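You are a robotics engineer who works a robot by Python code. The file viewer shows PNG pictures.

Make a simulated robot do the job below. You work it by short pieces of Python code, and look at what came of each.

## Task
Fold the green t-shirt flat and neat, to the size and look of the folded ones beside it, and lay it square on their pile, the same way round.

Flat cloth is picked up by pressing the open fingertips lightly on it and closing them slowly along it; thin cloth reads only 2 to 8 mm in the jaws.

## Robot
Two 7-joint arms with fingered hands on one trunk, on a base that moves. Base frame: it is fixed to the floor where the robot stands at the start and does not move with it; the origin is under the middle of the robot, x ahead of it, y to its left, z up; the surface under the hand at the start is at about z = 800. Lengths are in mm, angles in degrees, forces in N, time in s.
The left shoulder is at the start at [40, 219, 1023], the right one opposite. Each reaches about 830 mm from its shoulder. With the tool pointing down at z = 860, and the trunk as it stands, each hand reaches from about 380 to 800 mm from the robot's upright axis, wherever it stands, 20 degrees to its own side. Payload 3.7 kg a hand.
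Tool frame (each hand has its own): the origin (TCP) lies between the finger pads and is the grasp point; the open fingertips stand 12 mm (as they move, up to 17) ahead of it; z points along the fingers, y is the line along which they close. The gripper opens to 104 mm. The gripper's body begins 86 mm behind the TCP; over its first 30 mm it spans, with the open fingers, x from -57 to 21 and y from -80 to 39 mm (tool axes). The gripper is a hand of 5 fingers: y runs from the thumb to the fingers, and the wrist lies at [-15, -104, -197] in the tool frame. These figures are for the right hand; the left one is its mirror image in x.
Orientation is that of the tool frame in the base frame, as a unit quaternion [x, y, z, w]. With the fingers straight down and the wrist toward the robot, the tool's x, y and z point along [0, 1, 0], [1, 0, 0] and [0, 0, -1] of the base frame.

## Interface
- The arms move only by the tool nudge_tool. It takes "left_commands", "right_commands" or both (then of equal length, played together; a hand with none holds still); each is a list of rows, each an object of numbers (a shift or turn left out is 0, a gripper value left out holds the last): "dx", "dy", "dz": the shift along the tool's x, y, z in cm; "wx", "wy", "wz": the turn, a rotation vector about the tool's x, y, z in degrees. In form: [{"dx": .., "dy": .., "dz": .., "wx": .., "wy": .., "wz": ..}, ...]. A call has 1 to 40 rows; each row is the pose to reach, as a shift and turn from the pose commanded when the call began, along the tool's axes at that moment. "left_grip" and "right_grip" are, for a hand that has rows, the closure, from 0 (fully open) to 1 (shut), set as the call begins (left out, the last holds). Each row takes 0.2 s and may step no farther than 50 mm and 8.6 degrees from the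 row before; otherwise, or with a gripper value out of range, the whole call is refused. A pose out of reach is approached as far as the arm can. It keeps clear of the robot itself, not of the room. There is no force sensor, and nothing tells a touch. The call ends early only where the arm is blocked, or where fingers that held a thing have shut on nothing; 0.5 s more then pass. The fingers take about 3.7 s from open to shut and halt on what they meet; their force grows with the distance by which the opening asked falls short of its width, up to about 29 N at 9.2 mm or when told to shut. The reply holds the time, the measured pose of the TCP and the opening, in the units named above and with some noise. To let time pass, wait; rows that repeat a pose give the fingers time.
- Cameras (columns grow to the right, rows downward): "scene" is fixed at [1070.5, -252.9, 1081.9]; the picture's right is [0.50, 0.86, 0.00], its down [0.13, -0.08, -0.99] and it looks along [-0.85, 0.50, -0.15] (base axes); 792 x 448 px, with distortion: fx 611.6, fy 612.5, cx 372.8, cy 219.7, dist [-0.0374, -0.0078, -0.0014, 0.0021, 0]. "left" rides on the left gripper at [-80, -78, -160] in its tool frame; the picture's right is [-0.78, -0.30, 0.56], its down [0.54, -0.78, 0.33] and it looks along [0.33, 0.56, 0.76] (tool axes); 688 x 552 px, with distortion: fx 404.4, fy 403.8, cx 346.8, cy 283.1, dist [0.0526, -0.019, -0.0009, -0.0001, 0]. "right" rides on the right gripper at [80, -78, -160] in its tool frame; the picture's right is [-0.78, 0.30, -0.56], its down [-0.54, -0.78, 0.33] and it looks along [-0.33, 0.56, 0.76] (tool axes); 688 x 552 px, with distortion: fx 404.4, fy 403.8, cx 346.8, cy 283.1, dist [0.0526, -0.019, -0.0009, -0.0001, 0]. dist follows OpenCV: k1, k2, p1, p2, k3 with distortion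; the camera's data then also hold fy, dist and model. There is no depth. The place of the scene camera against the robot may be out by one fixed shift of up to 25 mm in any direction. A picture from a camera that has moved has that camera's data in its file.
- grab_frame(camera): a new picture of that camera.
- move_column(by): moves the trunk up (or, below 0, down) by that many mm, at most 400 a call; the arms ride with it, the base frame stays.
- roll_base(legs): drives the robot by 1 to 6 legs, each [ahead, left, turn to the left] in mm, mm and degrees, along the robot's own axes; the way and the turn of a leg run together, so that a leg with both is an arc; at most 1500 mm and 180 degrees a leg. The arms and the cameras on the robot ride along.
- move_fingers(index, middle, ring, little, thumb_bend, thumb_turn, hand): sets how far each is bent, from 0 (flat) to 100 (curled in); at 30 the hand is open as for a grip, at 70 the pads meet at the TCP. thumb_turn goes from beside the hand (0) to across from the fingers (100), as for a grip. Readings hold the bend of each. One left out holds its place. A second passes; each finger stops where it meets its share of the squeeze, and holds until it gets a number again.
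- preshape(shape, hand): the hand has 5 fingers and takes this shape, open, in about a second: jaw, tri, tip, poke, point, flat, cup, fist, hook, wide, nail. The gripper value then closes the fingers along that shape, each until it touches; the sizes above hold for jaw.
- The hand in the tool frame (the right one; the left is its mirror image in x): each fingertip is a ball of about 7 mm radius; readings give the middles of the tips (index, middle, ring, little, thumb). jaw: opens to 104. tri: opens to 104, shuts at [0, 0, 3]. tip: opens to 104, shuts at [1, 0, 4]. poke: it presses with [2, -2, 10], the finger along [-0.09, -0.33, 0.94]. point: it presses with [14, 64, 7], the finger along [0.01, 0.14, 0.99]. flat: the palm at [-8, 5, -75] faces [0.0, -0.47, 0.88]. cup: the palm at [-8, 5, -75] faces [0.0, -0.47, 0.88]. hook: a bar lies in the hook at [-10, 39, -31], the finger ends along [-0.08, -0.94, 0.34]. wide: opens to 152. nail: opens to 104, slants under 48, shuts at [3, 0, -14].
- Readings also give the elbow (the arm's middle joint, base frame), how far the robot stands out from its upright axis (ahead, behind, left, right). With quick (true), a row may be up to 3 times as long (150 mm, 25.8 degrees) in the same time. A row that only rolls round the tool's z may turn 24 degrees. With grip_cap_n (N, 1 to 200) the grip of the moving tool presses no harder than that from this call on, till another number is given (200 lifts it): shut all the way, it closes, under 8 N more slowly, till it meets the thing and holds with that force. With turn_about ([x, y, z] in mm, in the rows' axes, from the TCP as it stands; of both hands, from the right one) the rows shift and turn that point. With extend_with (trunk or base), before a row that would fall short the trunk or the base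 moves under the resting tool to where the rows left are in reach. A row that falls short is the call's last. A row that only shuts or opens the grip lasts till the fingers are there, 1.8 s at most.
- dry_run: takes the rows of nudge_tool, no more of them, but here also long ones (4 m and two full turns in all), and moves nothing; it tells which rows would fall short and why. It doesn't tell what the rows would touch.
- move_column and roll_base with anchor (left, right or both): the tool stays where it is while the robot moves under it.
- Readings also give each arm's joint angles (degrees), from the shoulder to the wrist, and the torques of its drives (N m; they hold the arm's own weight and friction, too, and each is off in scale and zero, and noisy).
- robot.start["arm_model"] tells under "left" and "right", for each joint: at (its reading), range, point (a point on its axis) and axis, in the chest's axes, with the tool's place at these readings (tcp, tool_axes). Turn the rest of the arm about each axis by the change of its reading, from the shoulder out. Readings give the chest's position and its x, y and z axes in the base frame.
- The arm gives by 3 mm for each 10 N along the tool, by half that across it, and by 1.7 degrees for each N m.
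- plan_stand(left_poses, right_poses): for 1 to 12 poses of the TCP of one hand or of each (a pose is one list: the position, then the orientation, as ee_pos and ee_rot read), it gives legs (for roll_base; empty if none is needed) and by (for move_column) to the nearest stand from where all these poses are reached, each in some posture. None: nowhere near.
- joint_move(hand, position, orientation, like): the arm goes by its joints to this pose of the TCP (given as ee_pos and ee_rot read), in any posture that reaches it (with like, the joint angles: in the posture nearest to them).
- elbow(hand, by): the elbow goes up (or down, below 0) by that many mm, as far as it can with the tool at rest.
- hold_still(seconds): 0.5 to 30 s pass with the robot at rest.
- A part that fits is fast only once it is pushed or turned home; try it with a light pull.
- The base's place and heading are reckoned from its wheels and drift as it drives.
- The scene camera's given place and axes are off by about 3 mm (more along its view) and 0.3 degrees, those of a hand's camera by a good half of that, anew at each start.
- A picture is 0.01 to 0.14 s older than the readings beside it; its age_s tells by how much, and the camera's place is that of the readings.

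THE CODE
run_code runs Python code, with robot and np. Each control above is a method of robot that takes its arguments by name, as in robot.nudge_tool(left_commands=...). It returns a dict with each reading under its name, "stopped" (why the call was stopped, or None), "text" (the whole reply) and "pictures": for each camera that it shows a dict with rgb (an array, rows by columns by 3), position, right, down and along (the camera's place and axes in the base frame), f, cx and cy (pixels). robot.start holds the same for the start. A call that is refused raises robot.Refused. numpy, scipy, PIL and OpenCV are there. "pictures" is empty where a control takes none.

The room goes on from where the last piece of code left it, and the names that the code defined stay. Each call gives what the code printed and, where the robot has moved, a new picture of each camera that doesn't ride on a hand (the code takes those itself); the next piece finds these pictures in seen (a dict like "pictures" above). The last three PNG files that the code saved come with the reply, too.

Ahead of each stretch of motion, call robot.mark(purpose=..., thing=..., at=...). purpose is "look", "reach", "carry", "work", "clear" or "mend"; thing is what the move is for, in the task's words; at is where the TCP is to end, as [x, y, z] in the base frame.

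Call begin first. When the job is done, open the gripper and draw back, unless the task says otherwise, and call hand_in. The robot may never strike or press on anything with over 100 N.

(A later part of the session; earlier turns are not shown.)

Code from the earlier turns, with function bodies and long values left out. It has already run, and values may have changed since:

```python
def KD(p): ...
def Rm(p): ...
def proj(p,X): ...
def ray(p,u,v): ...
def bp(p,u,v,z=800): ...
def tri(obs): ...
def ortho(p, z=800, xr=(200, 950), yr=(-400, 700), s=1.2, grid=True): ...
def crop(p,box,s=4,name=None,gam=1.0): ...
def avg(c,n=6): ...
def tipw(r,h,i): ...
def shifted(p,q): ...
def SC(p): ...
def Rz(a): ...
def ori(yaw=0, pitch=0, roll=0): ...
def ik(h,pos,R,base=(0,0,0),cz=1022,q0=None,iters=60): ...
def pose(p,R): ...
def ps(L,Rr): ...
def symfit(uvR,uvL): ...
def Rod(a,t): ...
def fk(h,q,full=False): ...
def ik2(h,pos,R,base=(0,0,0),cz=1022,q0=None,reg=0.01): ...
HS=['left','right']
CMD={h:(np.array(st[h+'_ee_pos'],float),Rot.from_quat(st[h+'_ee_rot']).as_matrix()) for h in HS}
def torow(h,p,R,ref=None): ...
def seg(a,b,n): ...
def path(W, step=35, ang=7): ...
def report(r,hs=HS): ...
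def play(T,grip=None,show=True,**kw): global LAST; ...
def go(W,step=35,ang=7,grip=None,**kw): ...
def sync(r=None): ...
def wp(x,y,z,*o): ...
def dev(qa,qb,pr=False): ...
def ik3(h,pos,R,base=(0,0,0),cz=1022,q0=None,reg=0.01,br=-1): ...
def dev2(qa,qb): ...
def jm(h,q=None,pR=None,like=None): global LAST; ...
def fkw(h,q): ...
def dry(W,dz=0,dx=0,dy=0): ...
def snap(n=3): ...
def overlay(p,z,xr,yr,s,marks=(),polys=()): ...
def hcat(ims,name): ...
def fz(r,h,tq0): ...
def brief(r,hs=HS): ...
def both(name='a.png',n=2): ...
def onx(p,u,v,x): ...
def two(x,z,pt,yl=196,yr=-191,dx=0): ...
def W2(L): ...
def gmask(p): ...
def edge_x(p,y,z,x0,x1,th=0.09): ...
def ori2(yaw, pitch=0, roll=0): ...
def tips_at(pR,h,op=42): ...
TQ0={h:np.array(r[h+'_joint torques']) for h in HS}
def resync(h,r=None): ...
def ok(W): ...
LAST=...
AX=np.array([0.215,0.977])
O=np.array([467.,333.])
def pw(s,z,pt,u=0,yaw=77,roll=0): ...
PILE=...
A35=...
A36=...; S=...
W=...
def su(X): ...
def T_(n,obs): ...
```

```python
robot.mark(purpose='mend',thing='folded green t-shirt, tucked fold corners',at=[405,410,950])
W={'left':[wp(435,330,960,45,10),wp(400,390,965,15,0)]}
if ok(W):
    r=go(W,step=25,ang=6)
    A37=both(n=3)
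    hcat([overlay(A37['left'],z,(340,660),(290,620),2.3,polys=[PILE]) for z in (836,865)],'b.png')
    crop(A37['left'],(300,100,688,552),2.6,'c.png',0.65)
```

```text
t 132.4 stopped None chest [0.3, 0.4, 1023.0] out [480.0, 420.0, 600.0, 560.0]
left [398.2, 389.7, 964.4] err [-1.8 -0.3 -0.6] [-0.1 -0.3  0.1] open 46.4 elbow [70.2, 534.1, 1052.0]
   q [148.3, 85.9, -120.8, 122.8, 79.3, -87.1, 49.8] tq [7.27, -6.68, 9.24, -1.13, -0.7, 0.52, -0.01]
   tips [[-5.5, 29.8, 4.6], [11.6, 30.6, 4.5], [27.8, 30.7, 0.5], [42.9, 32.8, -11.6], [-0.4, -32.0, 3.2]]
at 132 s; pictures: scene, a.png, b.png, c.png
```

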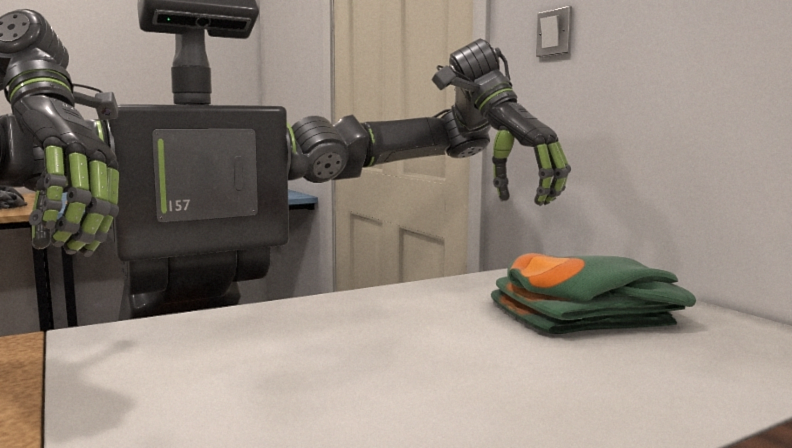

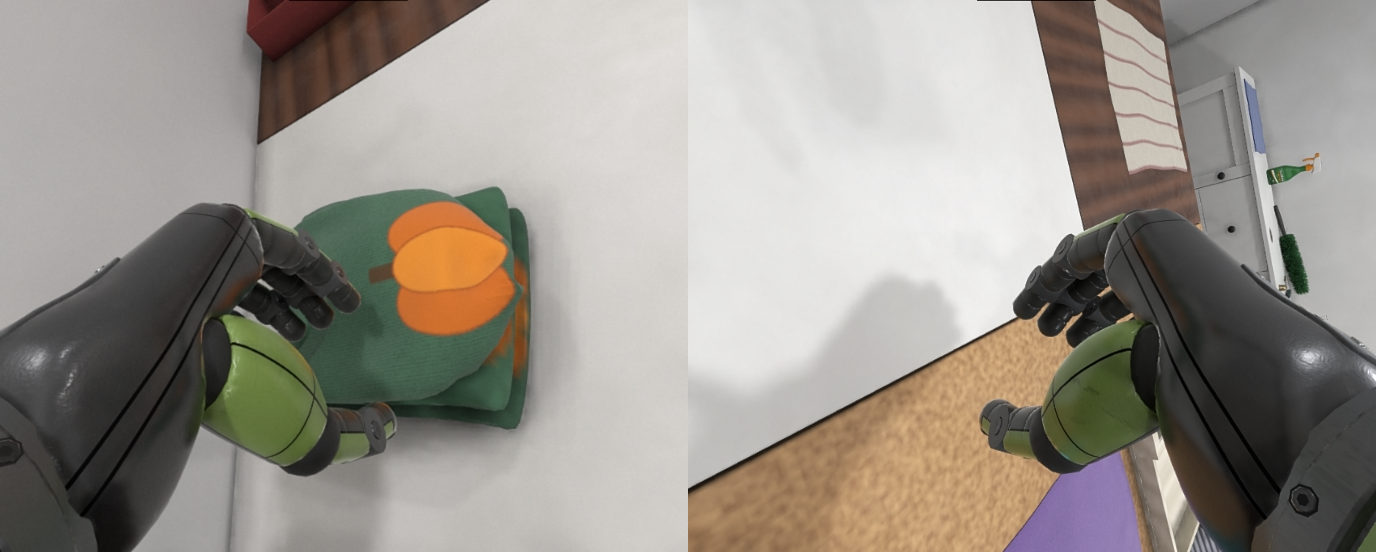

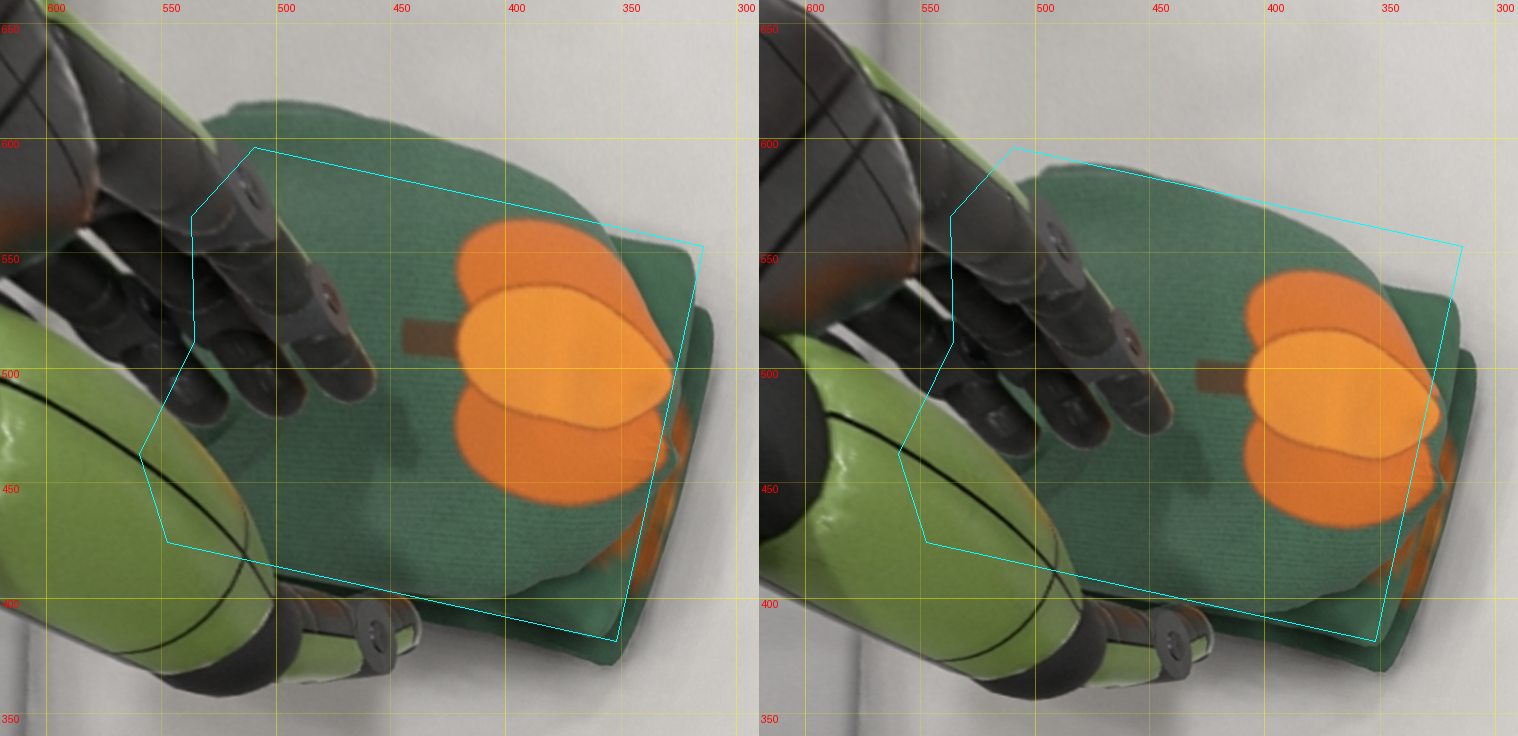

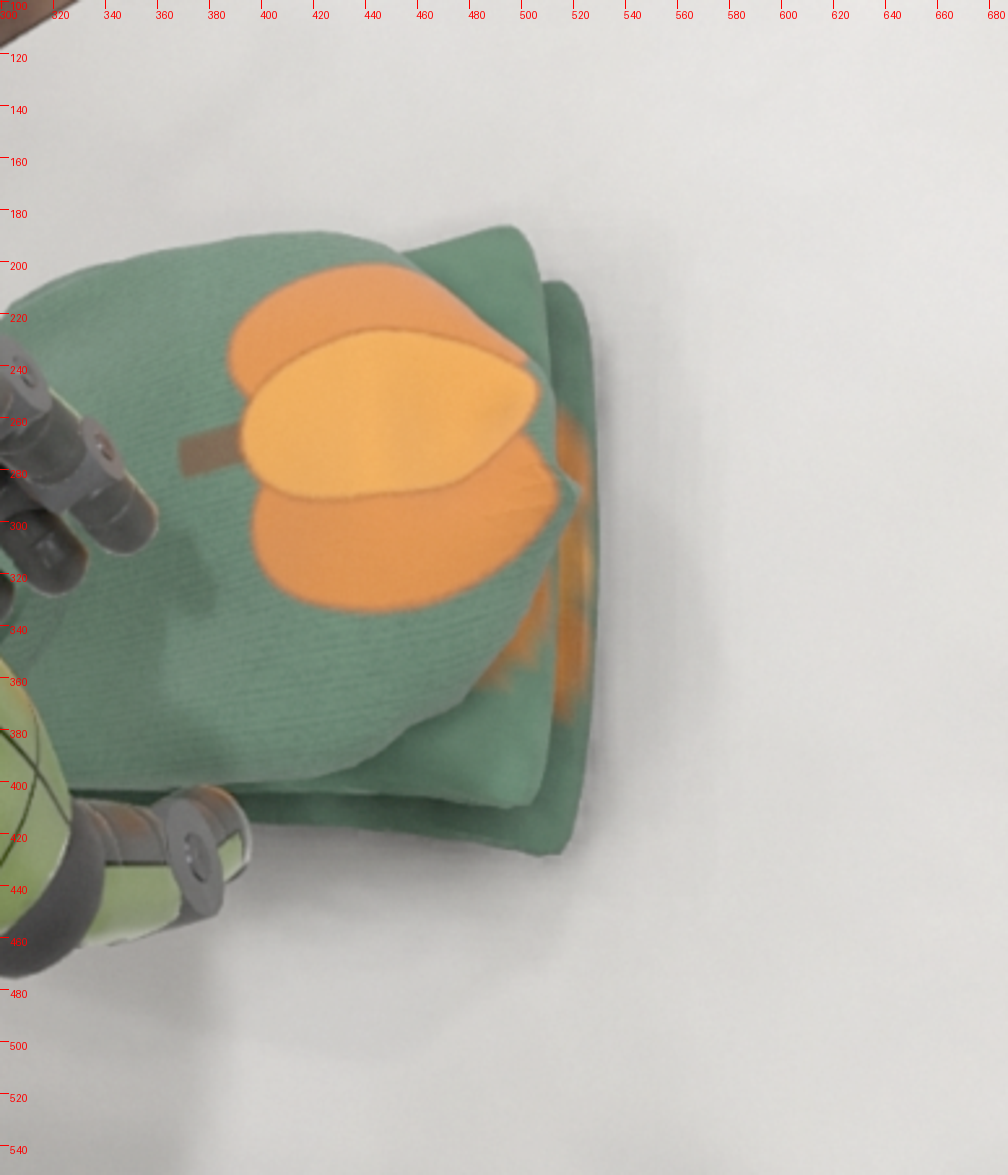

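```python
S=SC(avg('scene',6))
A38=both('a38.png',3)
crop(S,(0,0,792,448),2,'s38.png')
print(CMD)
```

```text
{'left': (array([400., 390., 965.]), array([[-2.58819045e-01,  9.65925826e-01,  1.65149840e-17],
       [ 9.65925826e-01,  2.58819045e-01, -1.26723929e-17],
       [-1.65149840e-17,  1.26723929e-17, -1.00000000e+00]])), 'right': (array([ 420., -230.,  960.]), array([[-0.53898554,  0.81915204,  0.19617469],
       [ 0.76975113,  0.57357644, -0.2801665 ],
       [-0.34202014,  0.        , -0.93969262]]))}
at 132 s; pictures: a38.png, s38.png
```

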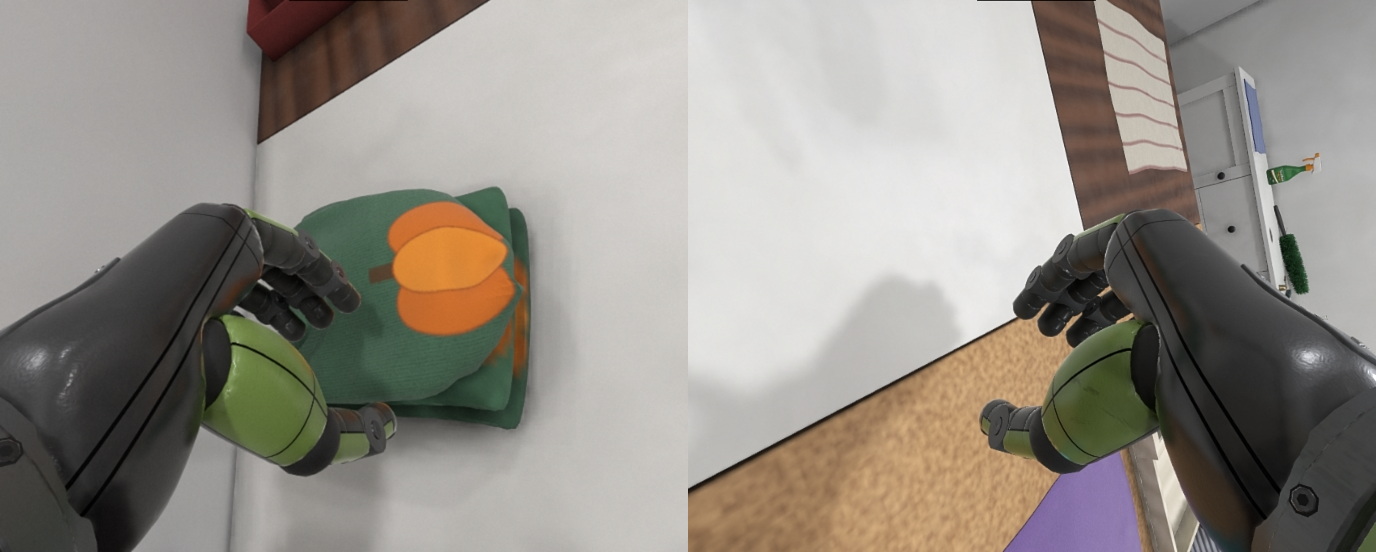

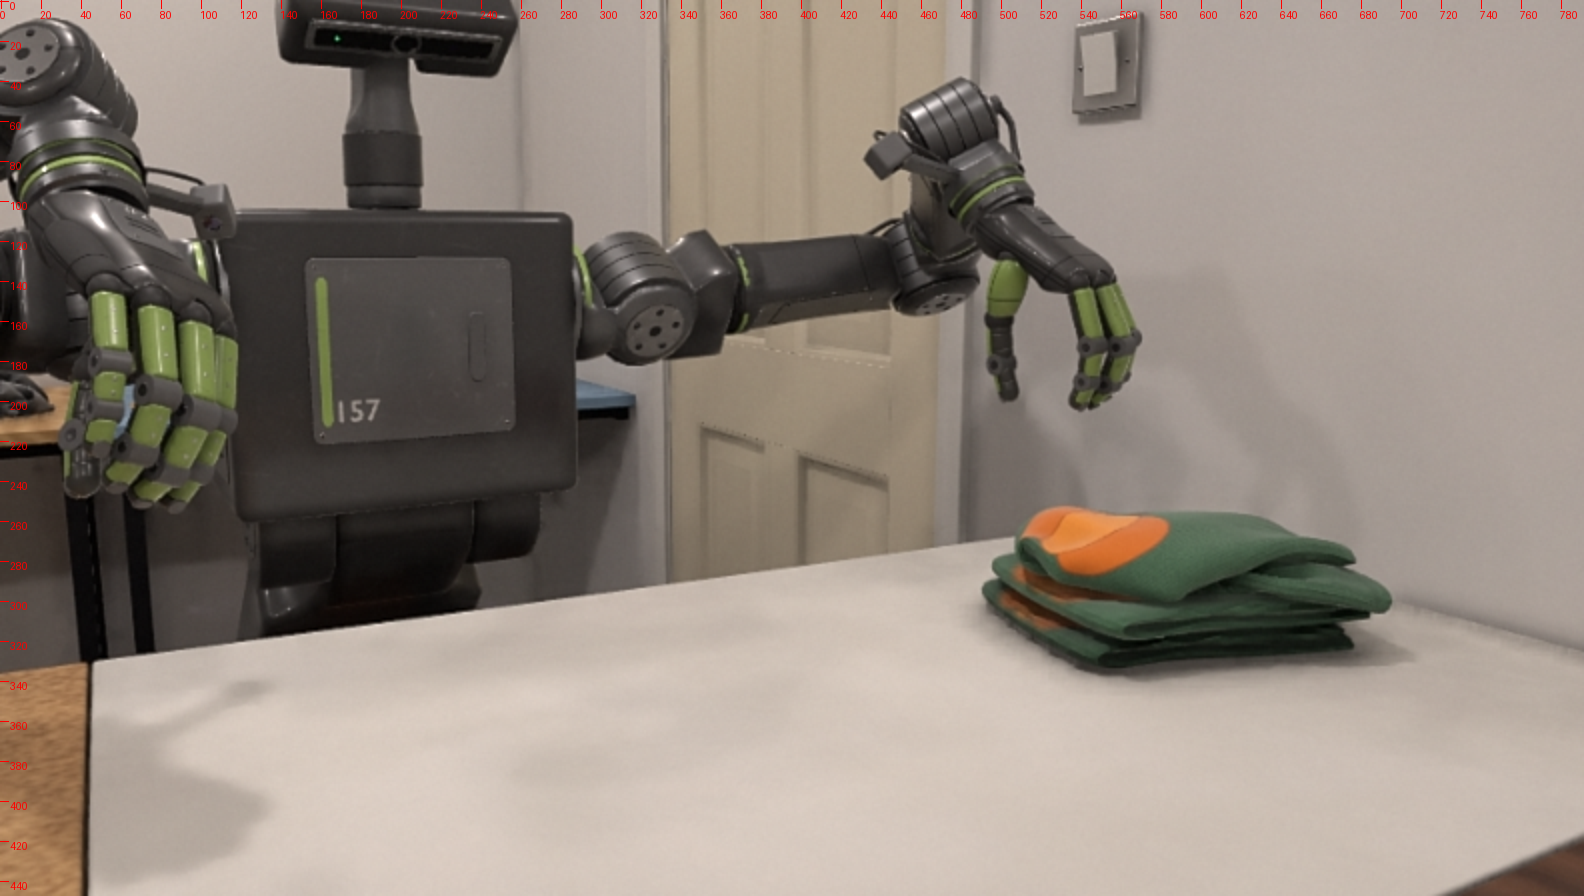

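```python
crop(S,(480,235,710,345),7,'s38z.png',0.8)
crop(A38['left'],(280,170,560,450),4,'l38z.png',0.7)
print(PILE)
```

```text
[array([381.024, 351.92 ]), array([552.976, 314.08 ]), array([595.976, 509.48 ]), array([566.081, 536.545]), array([511.505, 535.239]), array([462.519, 559.335]), array([424.024, 547.32 ]), array([381.024, 351.92 ])]
at 132 s; pictures: s38z.png, l38z.png
```

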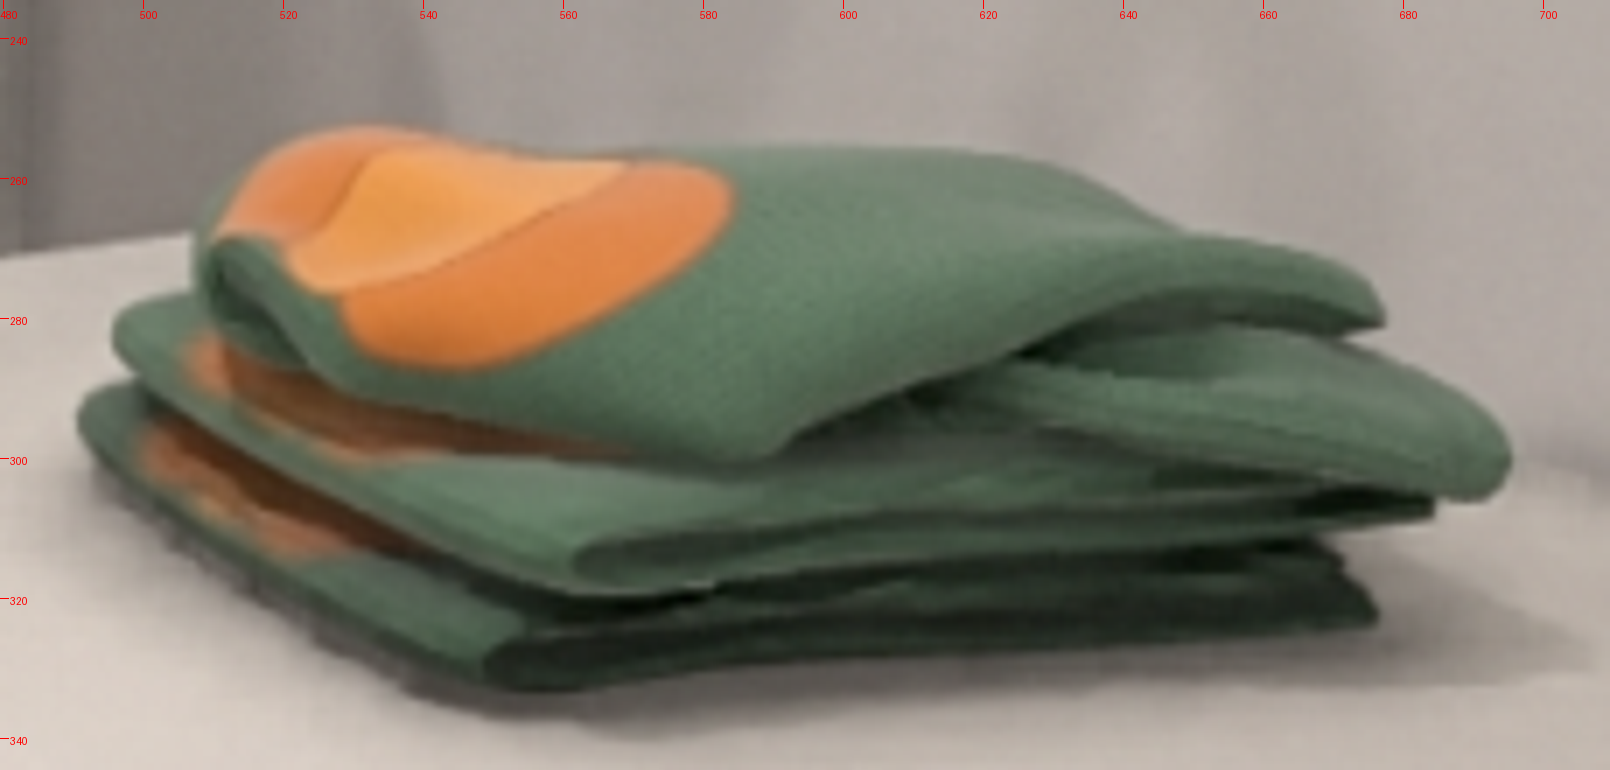

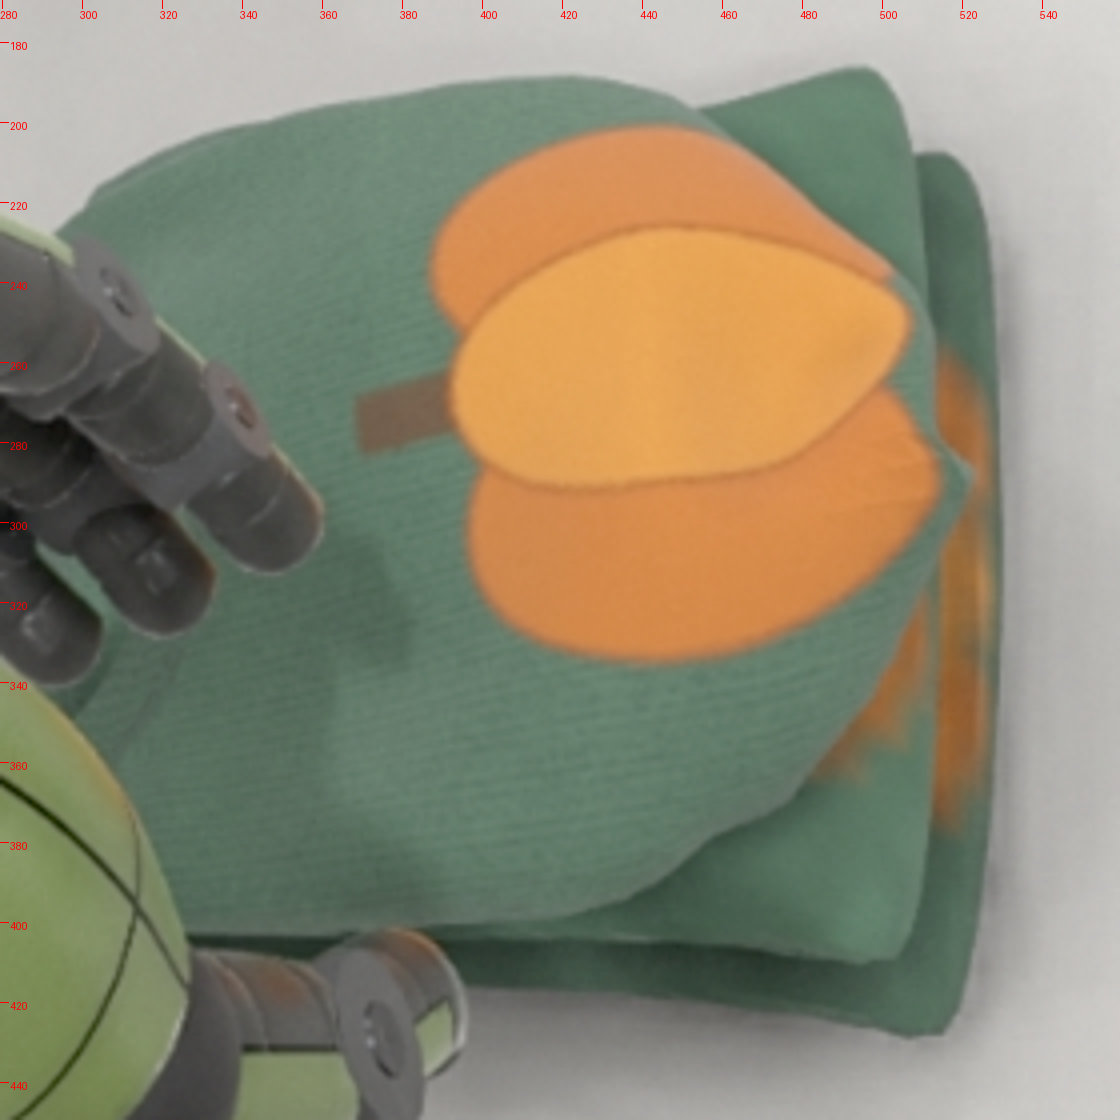

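```python
print(LAST['text'][:1500])
p=A38['left']
for z in [845,855,865]:
    print(z,[su(bp(p,u,v,z)).tolist() for u,v in [(340,402),(400,400),(425,397),(445,388),(478,368),(500,340),(521,288),(503,237),(455,196),(420,189),(350,197)]])
print('pile',[su(bp(p,u,v,834)).tolist() for u,v in [(500,409),(450,405),(497,187),(512,320)]])
for yaw in [-10,0,10]:
    for pt in [20,30]:
        W={'left':[pw(72,890,pt,-84,yaw),pw(72,860,pt,-77,yaw),pw(65,925,pt,-62,yaw)]}
        print(yaw,pt,ok(W))
        print([su(t).tolist() for t in tips_at(W['left'][1],'left',46)])
```

```text
time_s: 132.4
left_ee_pos: [398.2, 389.7, 964.4]
left_ee_rot: [0.608, 0.794, 0.001, 0.003]
left_opening: 46.4
left_shape: jaw
left_bend: [52.0, 51.0, 52.0, 52.0, 52.0, 100.0]
left_fingertips: [[-5.5, 29.8, 4.6], [11.6, 30.6, 4.5], [27.8, 30.7, 0.5], [42.9, 32.8, -11.6], [-0.4, -32.0, 3.2]]
left_joint angles: [148.3, 85.9, -120.8, 122.8, 79.3, -87.1, 49.8]
left_joint torques: [7.27, -6.68, 9.24, -1.13, -0.7, 0.52, -0.01]
left_elbow: [70.2, 534.1, 1052.0]
right_ee_pos: [418.1, -228.1, 961.7]
right_ee_rot: [0.455, 0.873, -0.082, 0.155]
right_opening: 40.9
right_shape: jaw
right_bend: [54.0, 54.0, 54.0, 54.0, 54.0, 100.0]
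right_fingertips: [[6.0, 27.9, 3.8], [-10.2, 28.2, 4.4], [-28.2, 28.0, 0.1], [-43.0, 29.7, -11.7], [0.6, -29.1, 2.5]]
right_joint angles: [110.4, 65.6, -83.3, 130.4, -101.2, 80.1, -154.9]
right_joint torques: [9.42, -1.99, 5.49, -2.44, -0.77, -0.65, 0.05]
right_elbow: [179.1, -500.0, 1077.8]
left joints allow a turn about the tool's z of: [160.0, -130.0]
trunk travel left (down, up): [-260.0, 212.0]
robot x, y, heading: [-0.4, 1.3, 0.2]
stands out: [480.0, 420.0, 600.0, 560.0]
chest position: [0.3, 0.4, 1023.0]
chest axes: [[1.0, 0.0, -0.0003], [0.0, 1.0, -0.0005], [0.0003, 0.0005, 1.0]]
845 [[131.0, -90.0, 845.0], [77.0, -86.0, 845.0], [58.0, -83.0, 845.0], [43.0, -76.0, 845.0], [20.0, -62.0, 845.0], [5.0, -44.0, 845.0], [-10.0, -8.0, 845.0], [1.0, 33.0, 845.0], [37.0, 78.0, 845.0], [69.0, 94.0, 845.0], [145.0, 107.0, 845.0]]
855 [[124.0, -91.0, 855.0], [72.0, -87.0, 855.0], [53.0, -84.0, 855.0], [39.0, -78.0, 855.0], [17.0, -64.0, 855.0], [2.0, -46.0, 855.0], [-12.0, -11.0, 855.0], [-2.0, 28.0, 855.0], [33.0, 72.0, 855.0], [64.0, 87.0, 855.0], [137.0, 99.0, 855.0]]
865 [[117.0, -92.0, 865.0], [67.0, -88.0, 865.0], [49.0, -85.0, 865.0], [35.0, -79.0, 865.0], [14.0, -66.0, 865.0], [-0.0, -48.0, 865.0], [-14.0, -15.0, 865.0], [-4.0, 23.0, 865.0], [30.0, 65.0, 865.0], [59.0, 80.0, 865.0], [129.0, 91.0, 865.0]]
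pile [[9.0, -87.0, 834.0], [43.0, -87.0, 834.0], [7.0, 85.0, 834.0], [-1.0, -27.0, 834.0]]
-10 20 True
[[67.0, -47.0, 867.0], [84.0, -48.0, 867.0], [100.0, -49.0, 870.0], [116.0, -52.0, 883.0], [71.0, -105.0, 847.0]]
-10 30 True
[[67.0, -49.0, 872.0], [84.0, -49.0, 872.0], [100.0, -51.0, 875.0], [116.0, -56.0, 887.0], [71.0, -102.0, 842.0]]
0 20 True
[[73.0, -47.0, 867.0], [89.0, -50.0, 867.0], [105.0, -54.0, 870.0], [120.0, -60.0, 883.0], [66.0, -104.0, 847.0]]
0 30 True
[[72.0, -48.0, 872.0], [89.0, -52.0, 872.0], [104.0, -56.0, 875.0], [119.0, -64.0, 887.0], [67.0, -101.0, 842.0]]
10 20 True
[[78.0, -47.0, 867.0], [94.0, -54.0, 867.0], [108.0, -60.0, 870.0], [122.0, -68.0, 883.0], [62.0, -102.0, 847.0]]
10 30 True
[[77.0, -49.0, 872.0], [93.0, -55.0, 872.0], [107.0, -62.0, 875.0], [121.0, -72.0, 887.0], [63.0, -100.0, 842.0]]
at 132 s; pictures: scene
```

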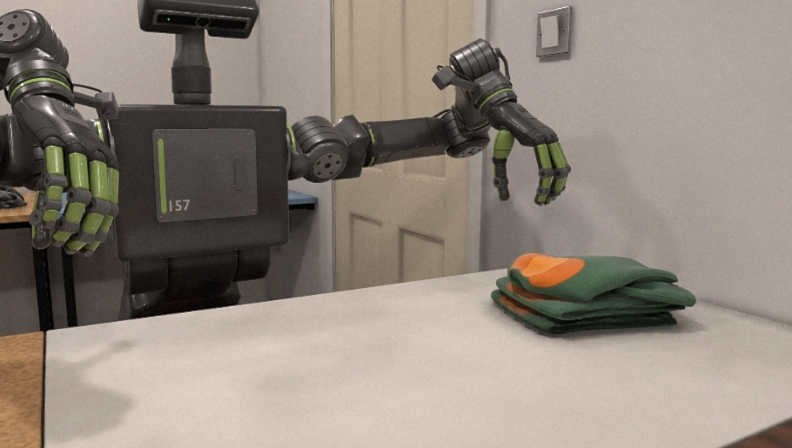

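```python
print(CMD['left'][0])
W={'left':[pw(70,892,27,-84,0)]}
robot.mark(purpose='mend',thing='green t-shirt, tucked near corner',at=pw(70,860,27,-80,0)[0].tolist())
if ok(W):
    r=go(W,step=25,ang=7,show=False)
    TQ0['left']=r['left_joint torques']
    brief(r,['left']); print(r['left_elbow'],r['left_joint angles'])
A39=avg('left',3)
crop(A39,(200,100,688,500),3,'l39.png',0.7)
S=SC(avg('scene',3)); crop(S,(440,150,720,350),5,'s39.png',0.8)
```

```text
[400. 390. 965.]
left cmd z 892.0 pos [397.4, 419.2, 891.6] open 46.4 tq [3.25, -5.74, 8.93, 0.69, -0.36, 0.75, 0.0] F [0. 0. 0.] tipz [4.6, 4.5, 0.5, -11.6, 3.2]
[-48.0, 502.1, 905.9] [138.8, 120.3, -122.9, 133.8, 59.9, -52.3, 21.7]
at 134 s; pictures: scene, l39.png, s39.png
```

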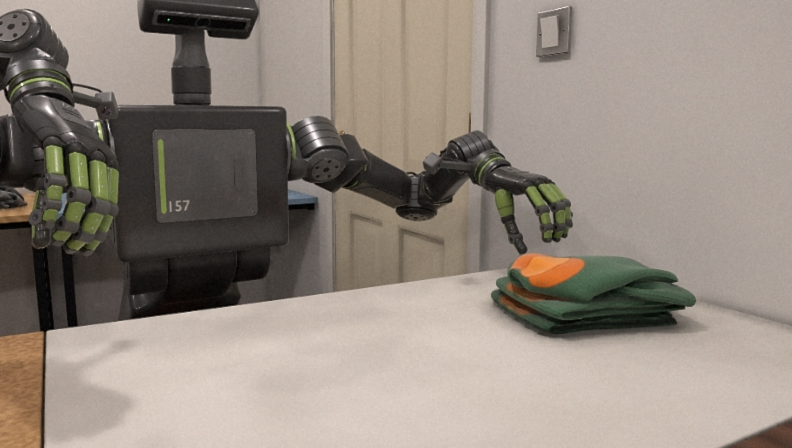

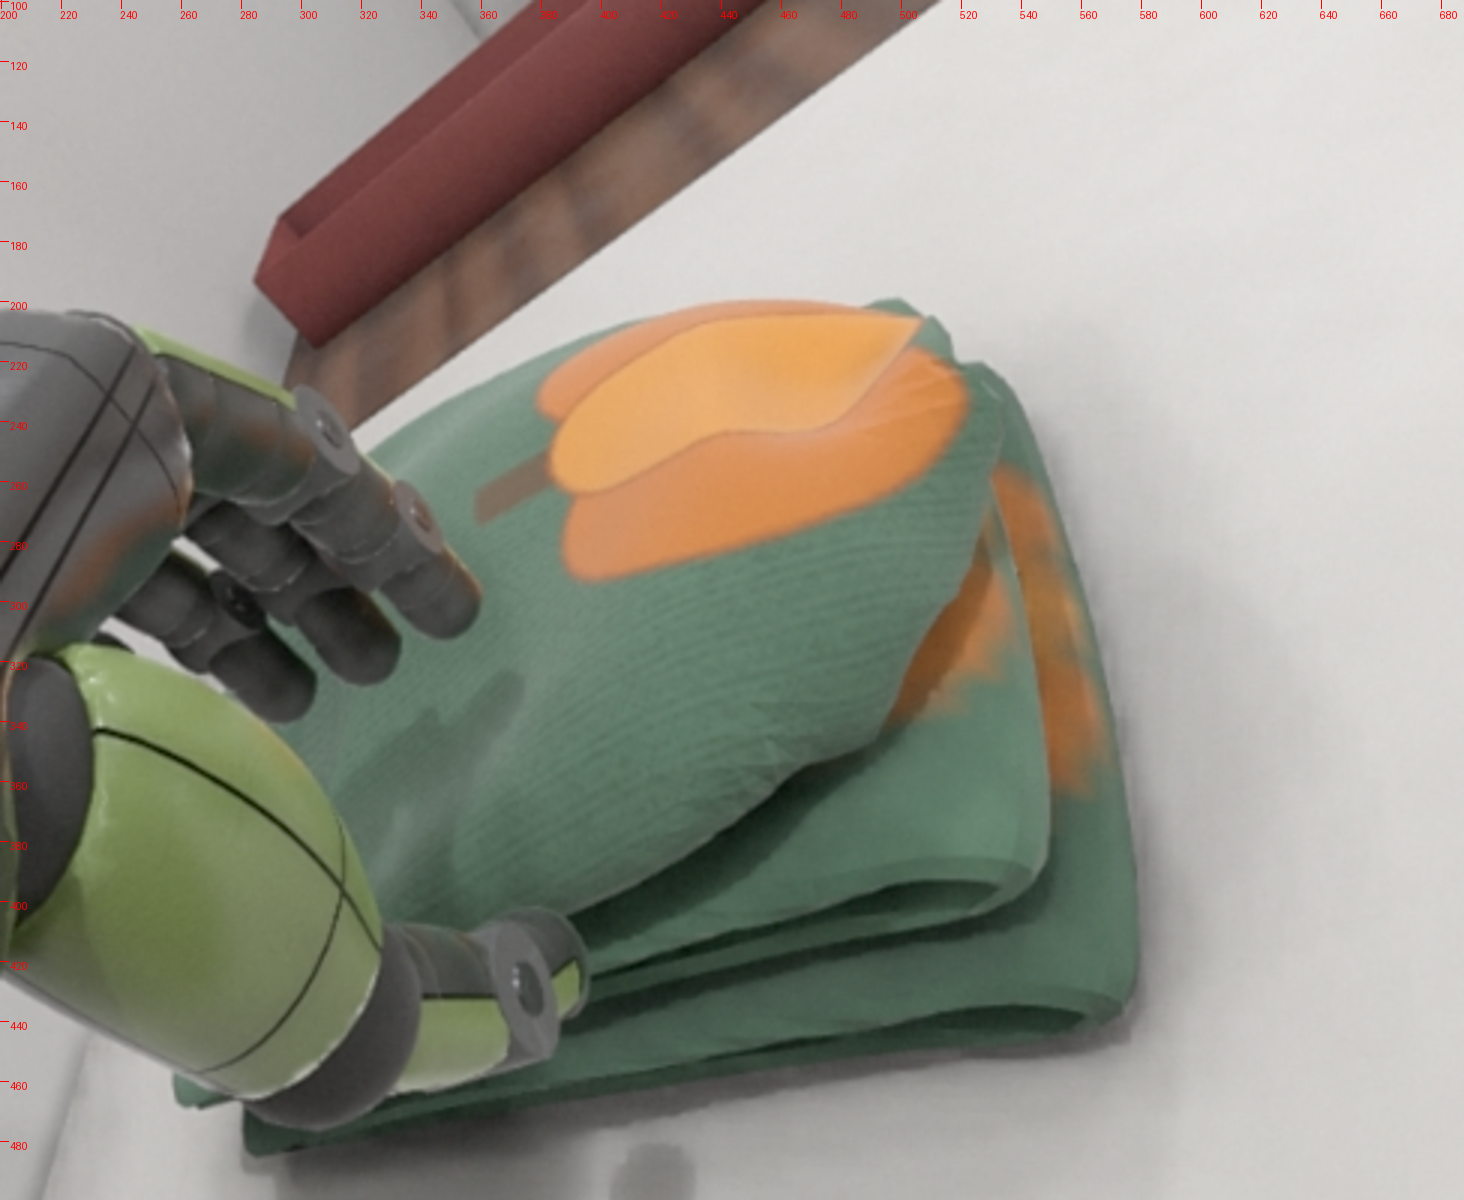

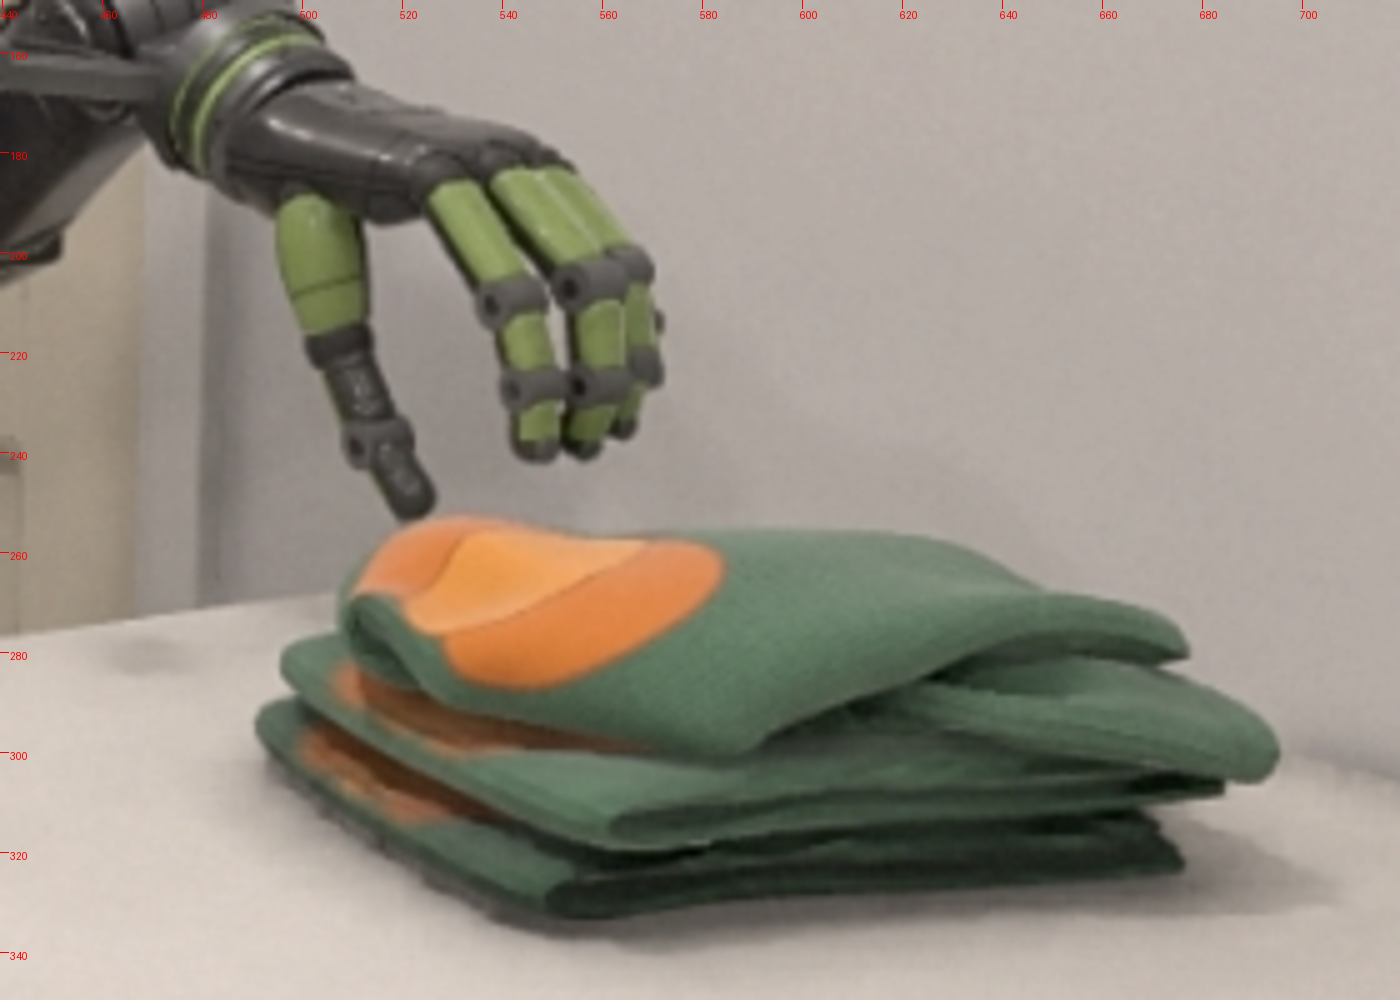

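```python
p=A38['left']; q=A39
def T2(n,obs):
    X=tri(obs); 
    if isinstance(X,tuple): e=X[1]; X=X[0]
    else: e=None
    print(n,su(X),e)
T2('corner',[(p,478,368),(q,490,347)])
T2('kink',[(p,456,379),(q,463,357)])
T2('fold tip',[(p,521,288),(q,532,232)])
T2('stem',[(p,369,276),(q,358,268)])
T2('pumpkin bottom near lobe',[(p,514,290),(q,522,233)])
T2('pumpkin mid lobe tip',[(p,507,249),(q,506,207)])
T2('pile corner',[(p,503,409),(q,546,388)])
crop(A39,(380,190,580,440),6,'l39z.png',0.6)
crop(A38['left'],(380,230,560,440),6,'l38z.png',0.6)
```

```text
corner [ 22. -62. 845.] [array([-2.4,  0.1]), array([ 3.2, -0.7])]
kink [ 33. -72. 854.] [array([-1.3,  0.1]), array([ 1.7, -0.4])]
fold tip [-15. -15. 866.] [array([ 1.3, -0. ]), array([-1.6,  0.4])]
stem [ 85.  -3. 889.] [array([ 0.5, -0.1]), array([-0.6,  0.2])]
pumpkin bottom near lobe [-11. -18. 869.] [array([ 0.9, -0. ]), array([-1. ,  0.3])]
pumpkin mid lobe tip [ -8.  11. 871.] [array([ 0., -0.]), array([-0.,  0.])]
pile corner [  6. -87. 836.] [array([2. , 0.1]), array([-2.9,  0.4])]
at 134 s; pictures: l39z.png, l38z.png
```

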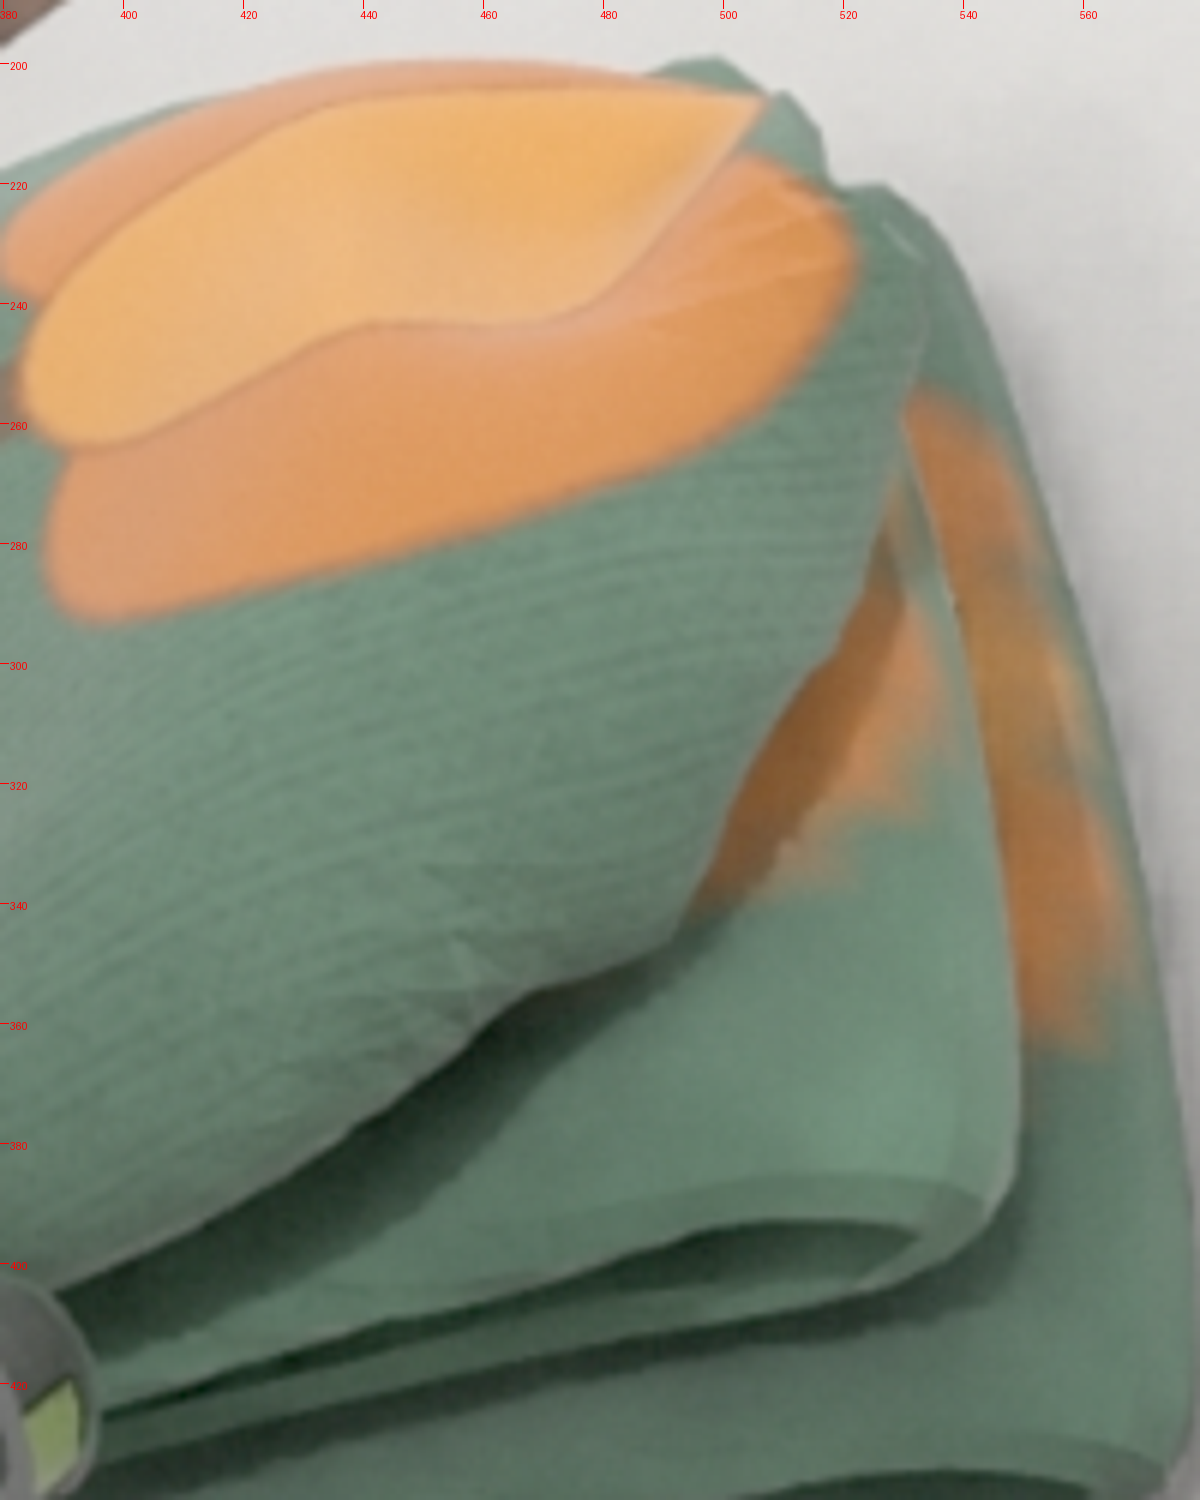

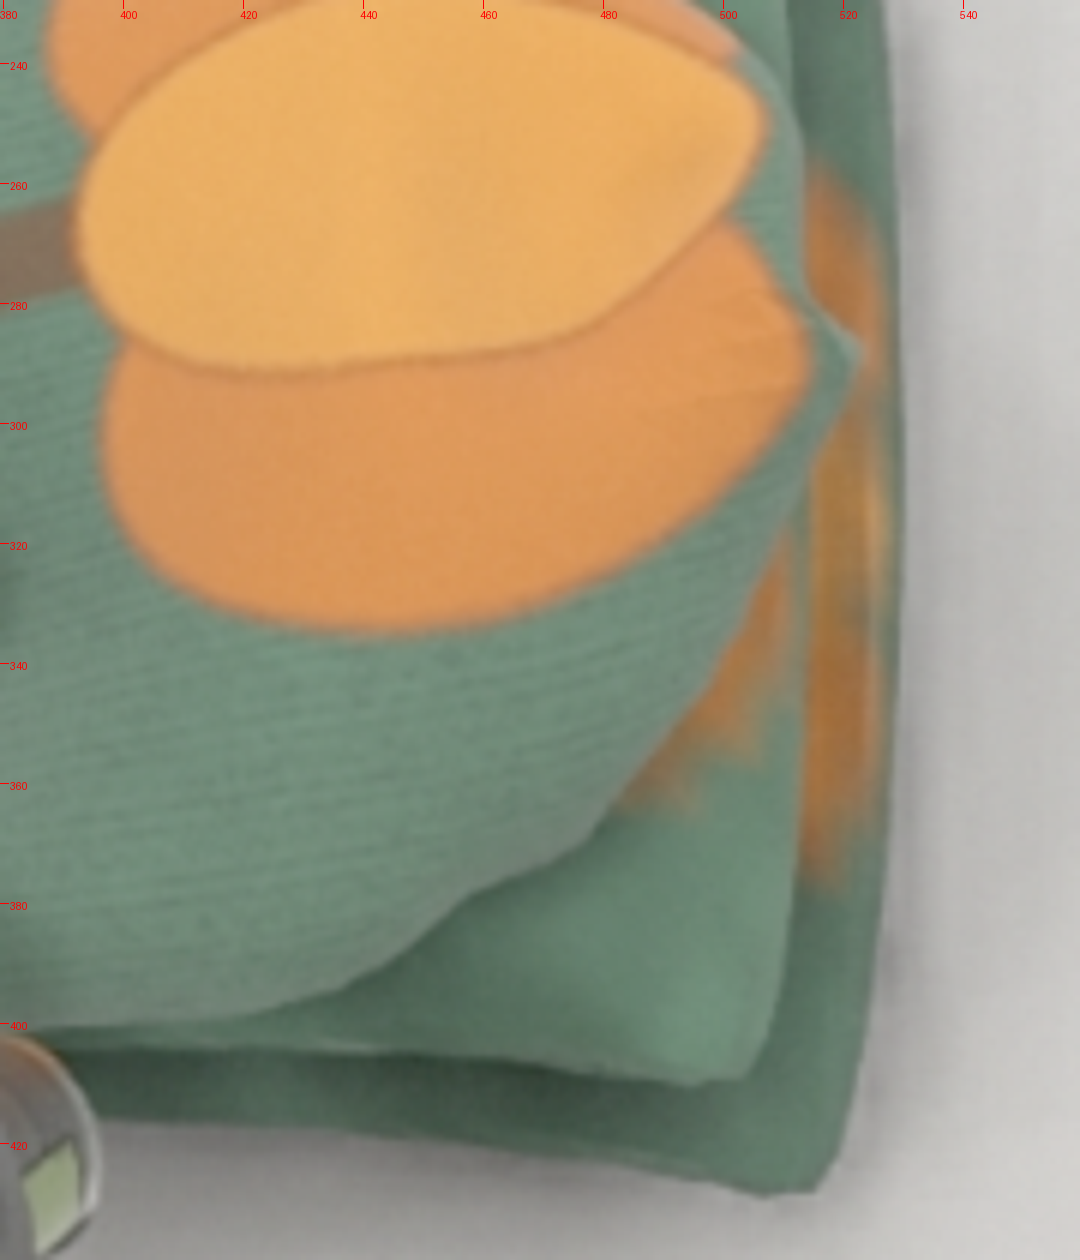

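```python
W={'left':[pw(64,868,27,-80,0),pw(64,858,27,-74,0)]}
if ok(W):
    r=go(W,step=[14,8],show=False); brief(r,['left'])
    A40=avg('left',2)
    r=play({'left':[CMD['left']]*10},grip=1,show=False); brief(r,['left'])
A41=avg('left',2)
hcat([crop(A40,(250,150,620,500),2,None,0.7),crop(A41,(250,150,620,500),2,None,0.7)],'l41.png')
S=SC(avg('scene',3)); crop(S,(440,150,720,350),5,'s41.png',0.8)
```

```text
left cmd z 858.0 pos [406.3, 410.7, 857.9] open 46.4 tq [2.98, -4.73, 9.19, 1.17, -0.43, 0.82, -0.08] F [-6.   0.5  1.8] tipz [4.6, 4.5, 0.5, -11.6, 3.2]
left cmd z 858.0 pos [405.9, 410.7, 858.9] open 0.0 tq [1.86, -5.19, 7.58, 1.37, -0.2, 0.52, 0.0] F [-2.6 -1.7 -2.2] tipz [4.2, 3.8, -0.8, -11.6, 2.9]
at 141 s; pictures: scene, l41.png, s41.png
```

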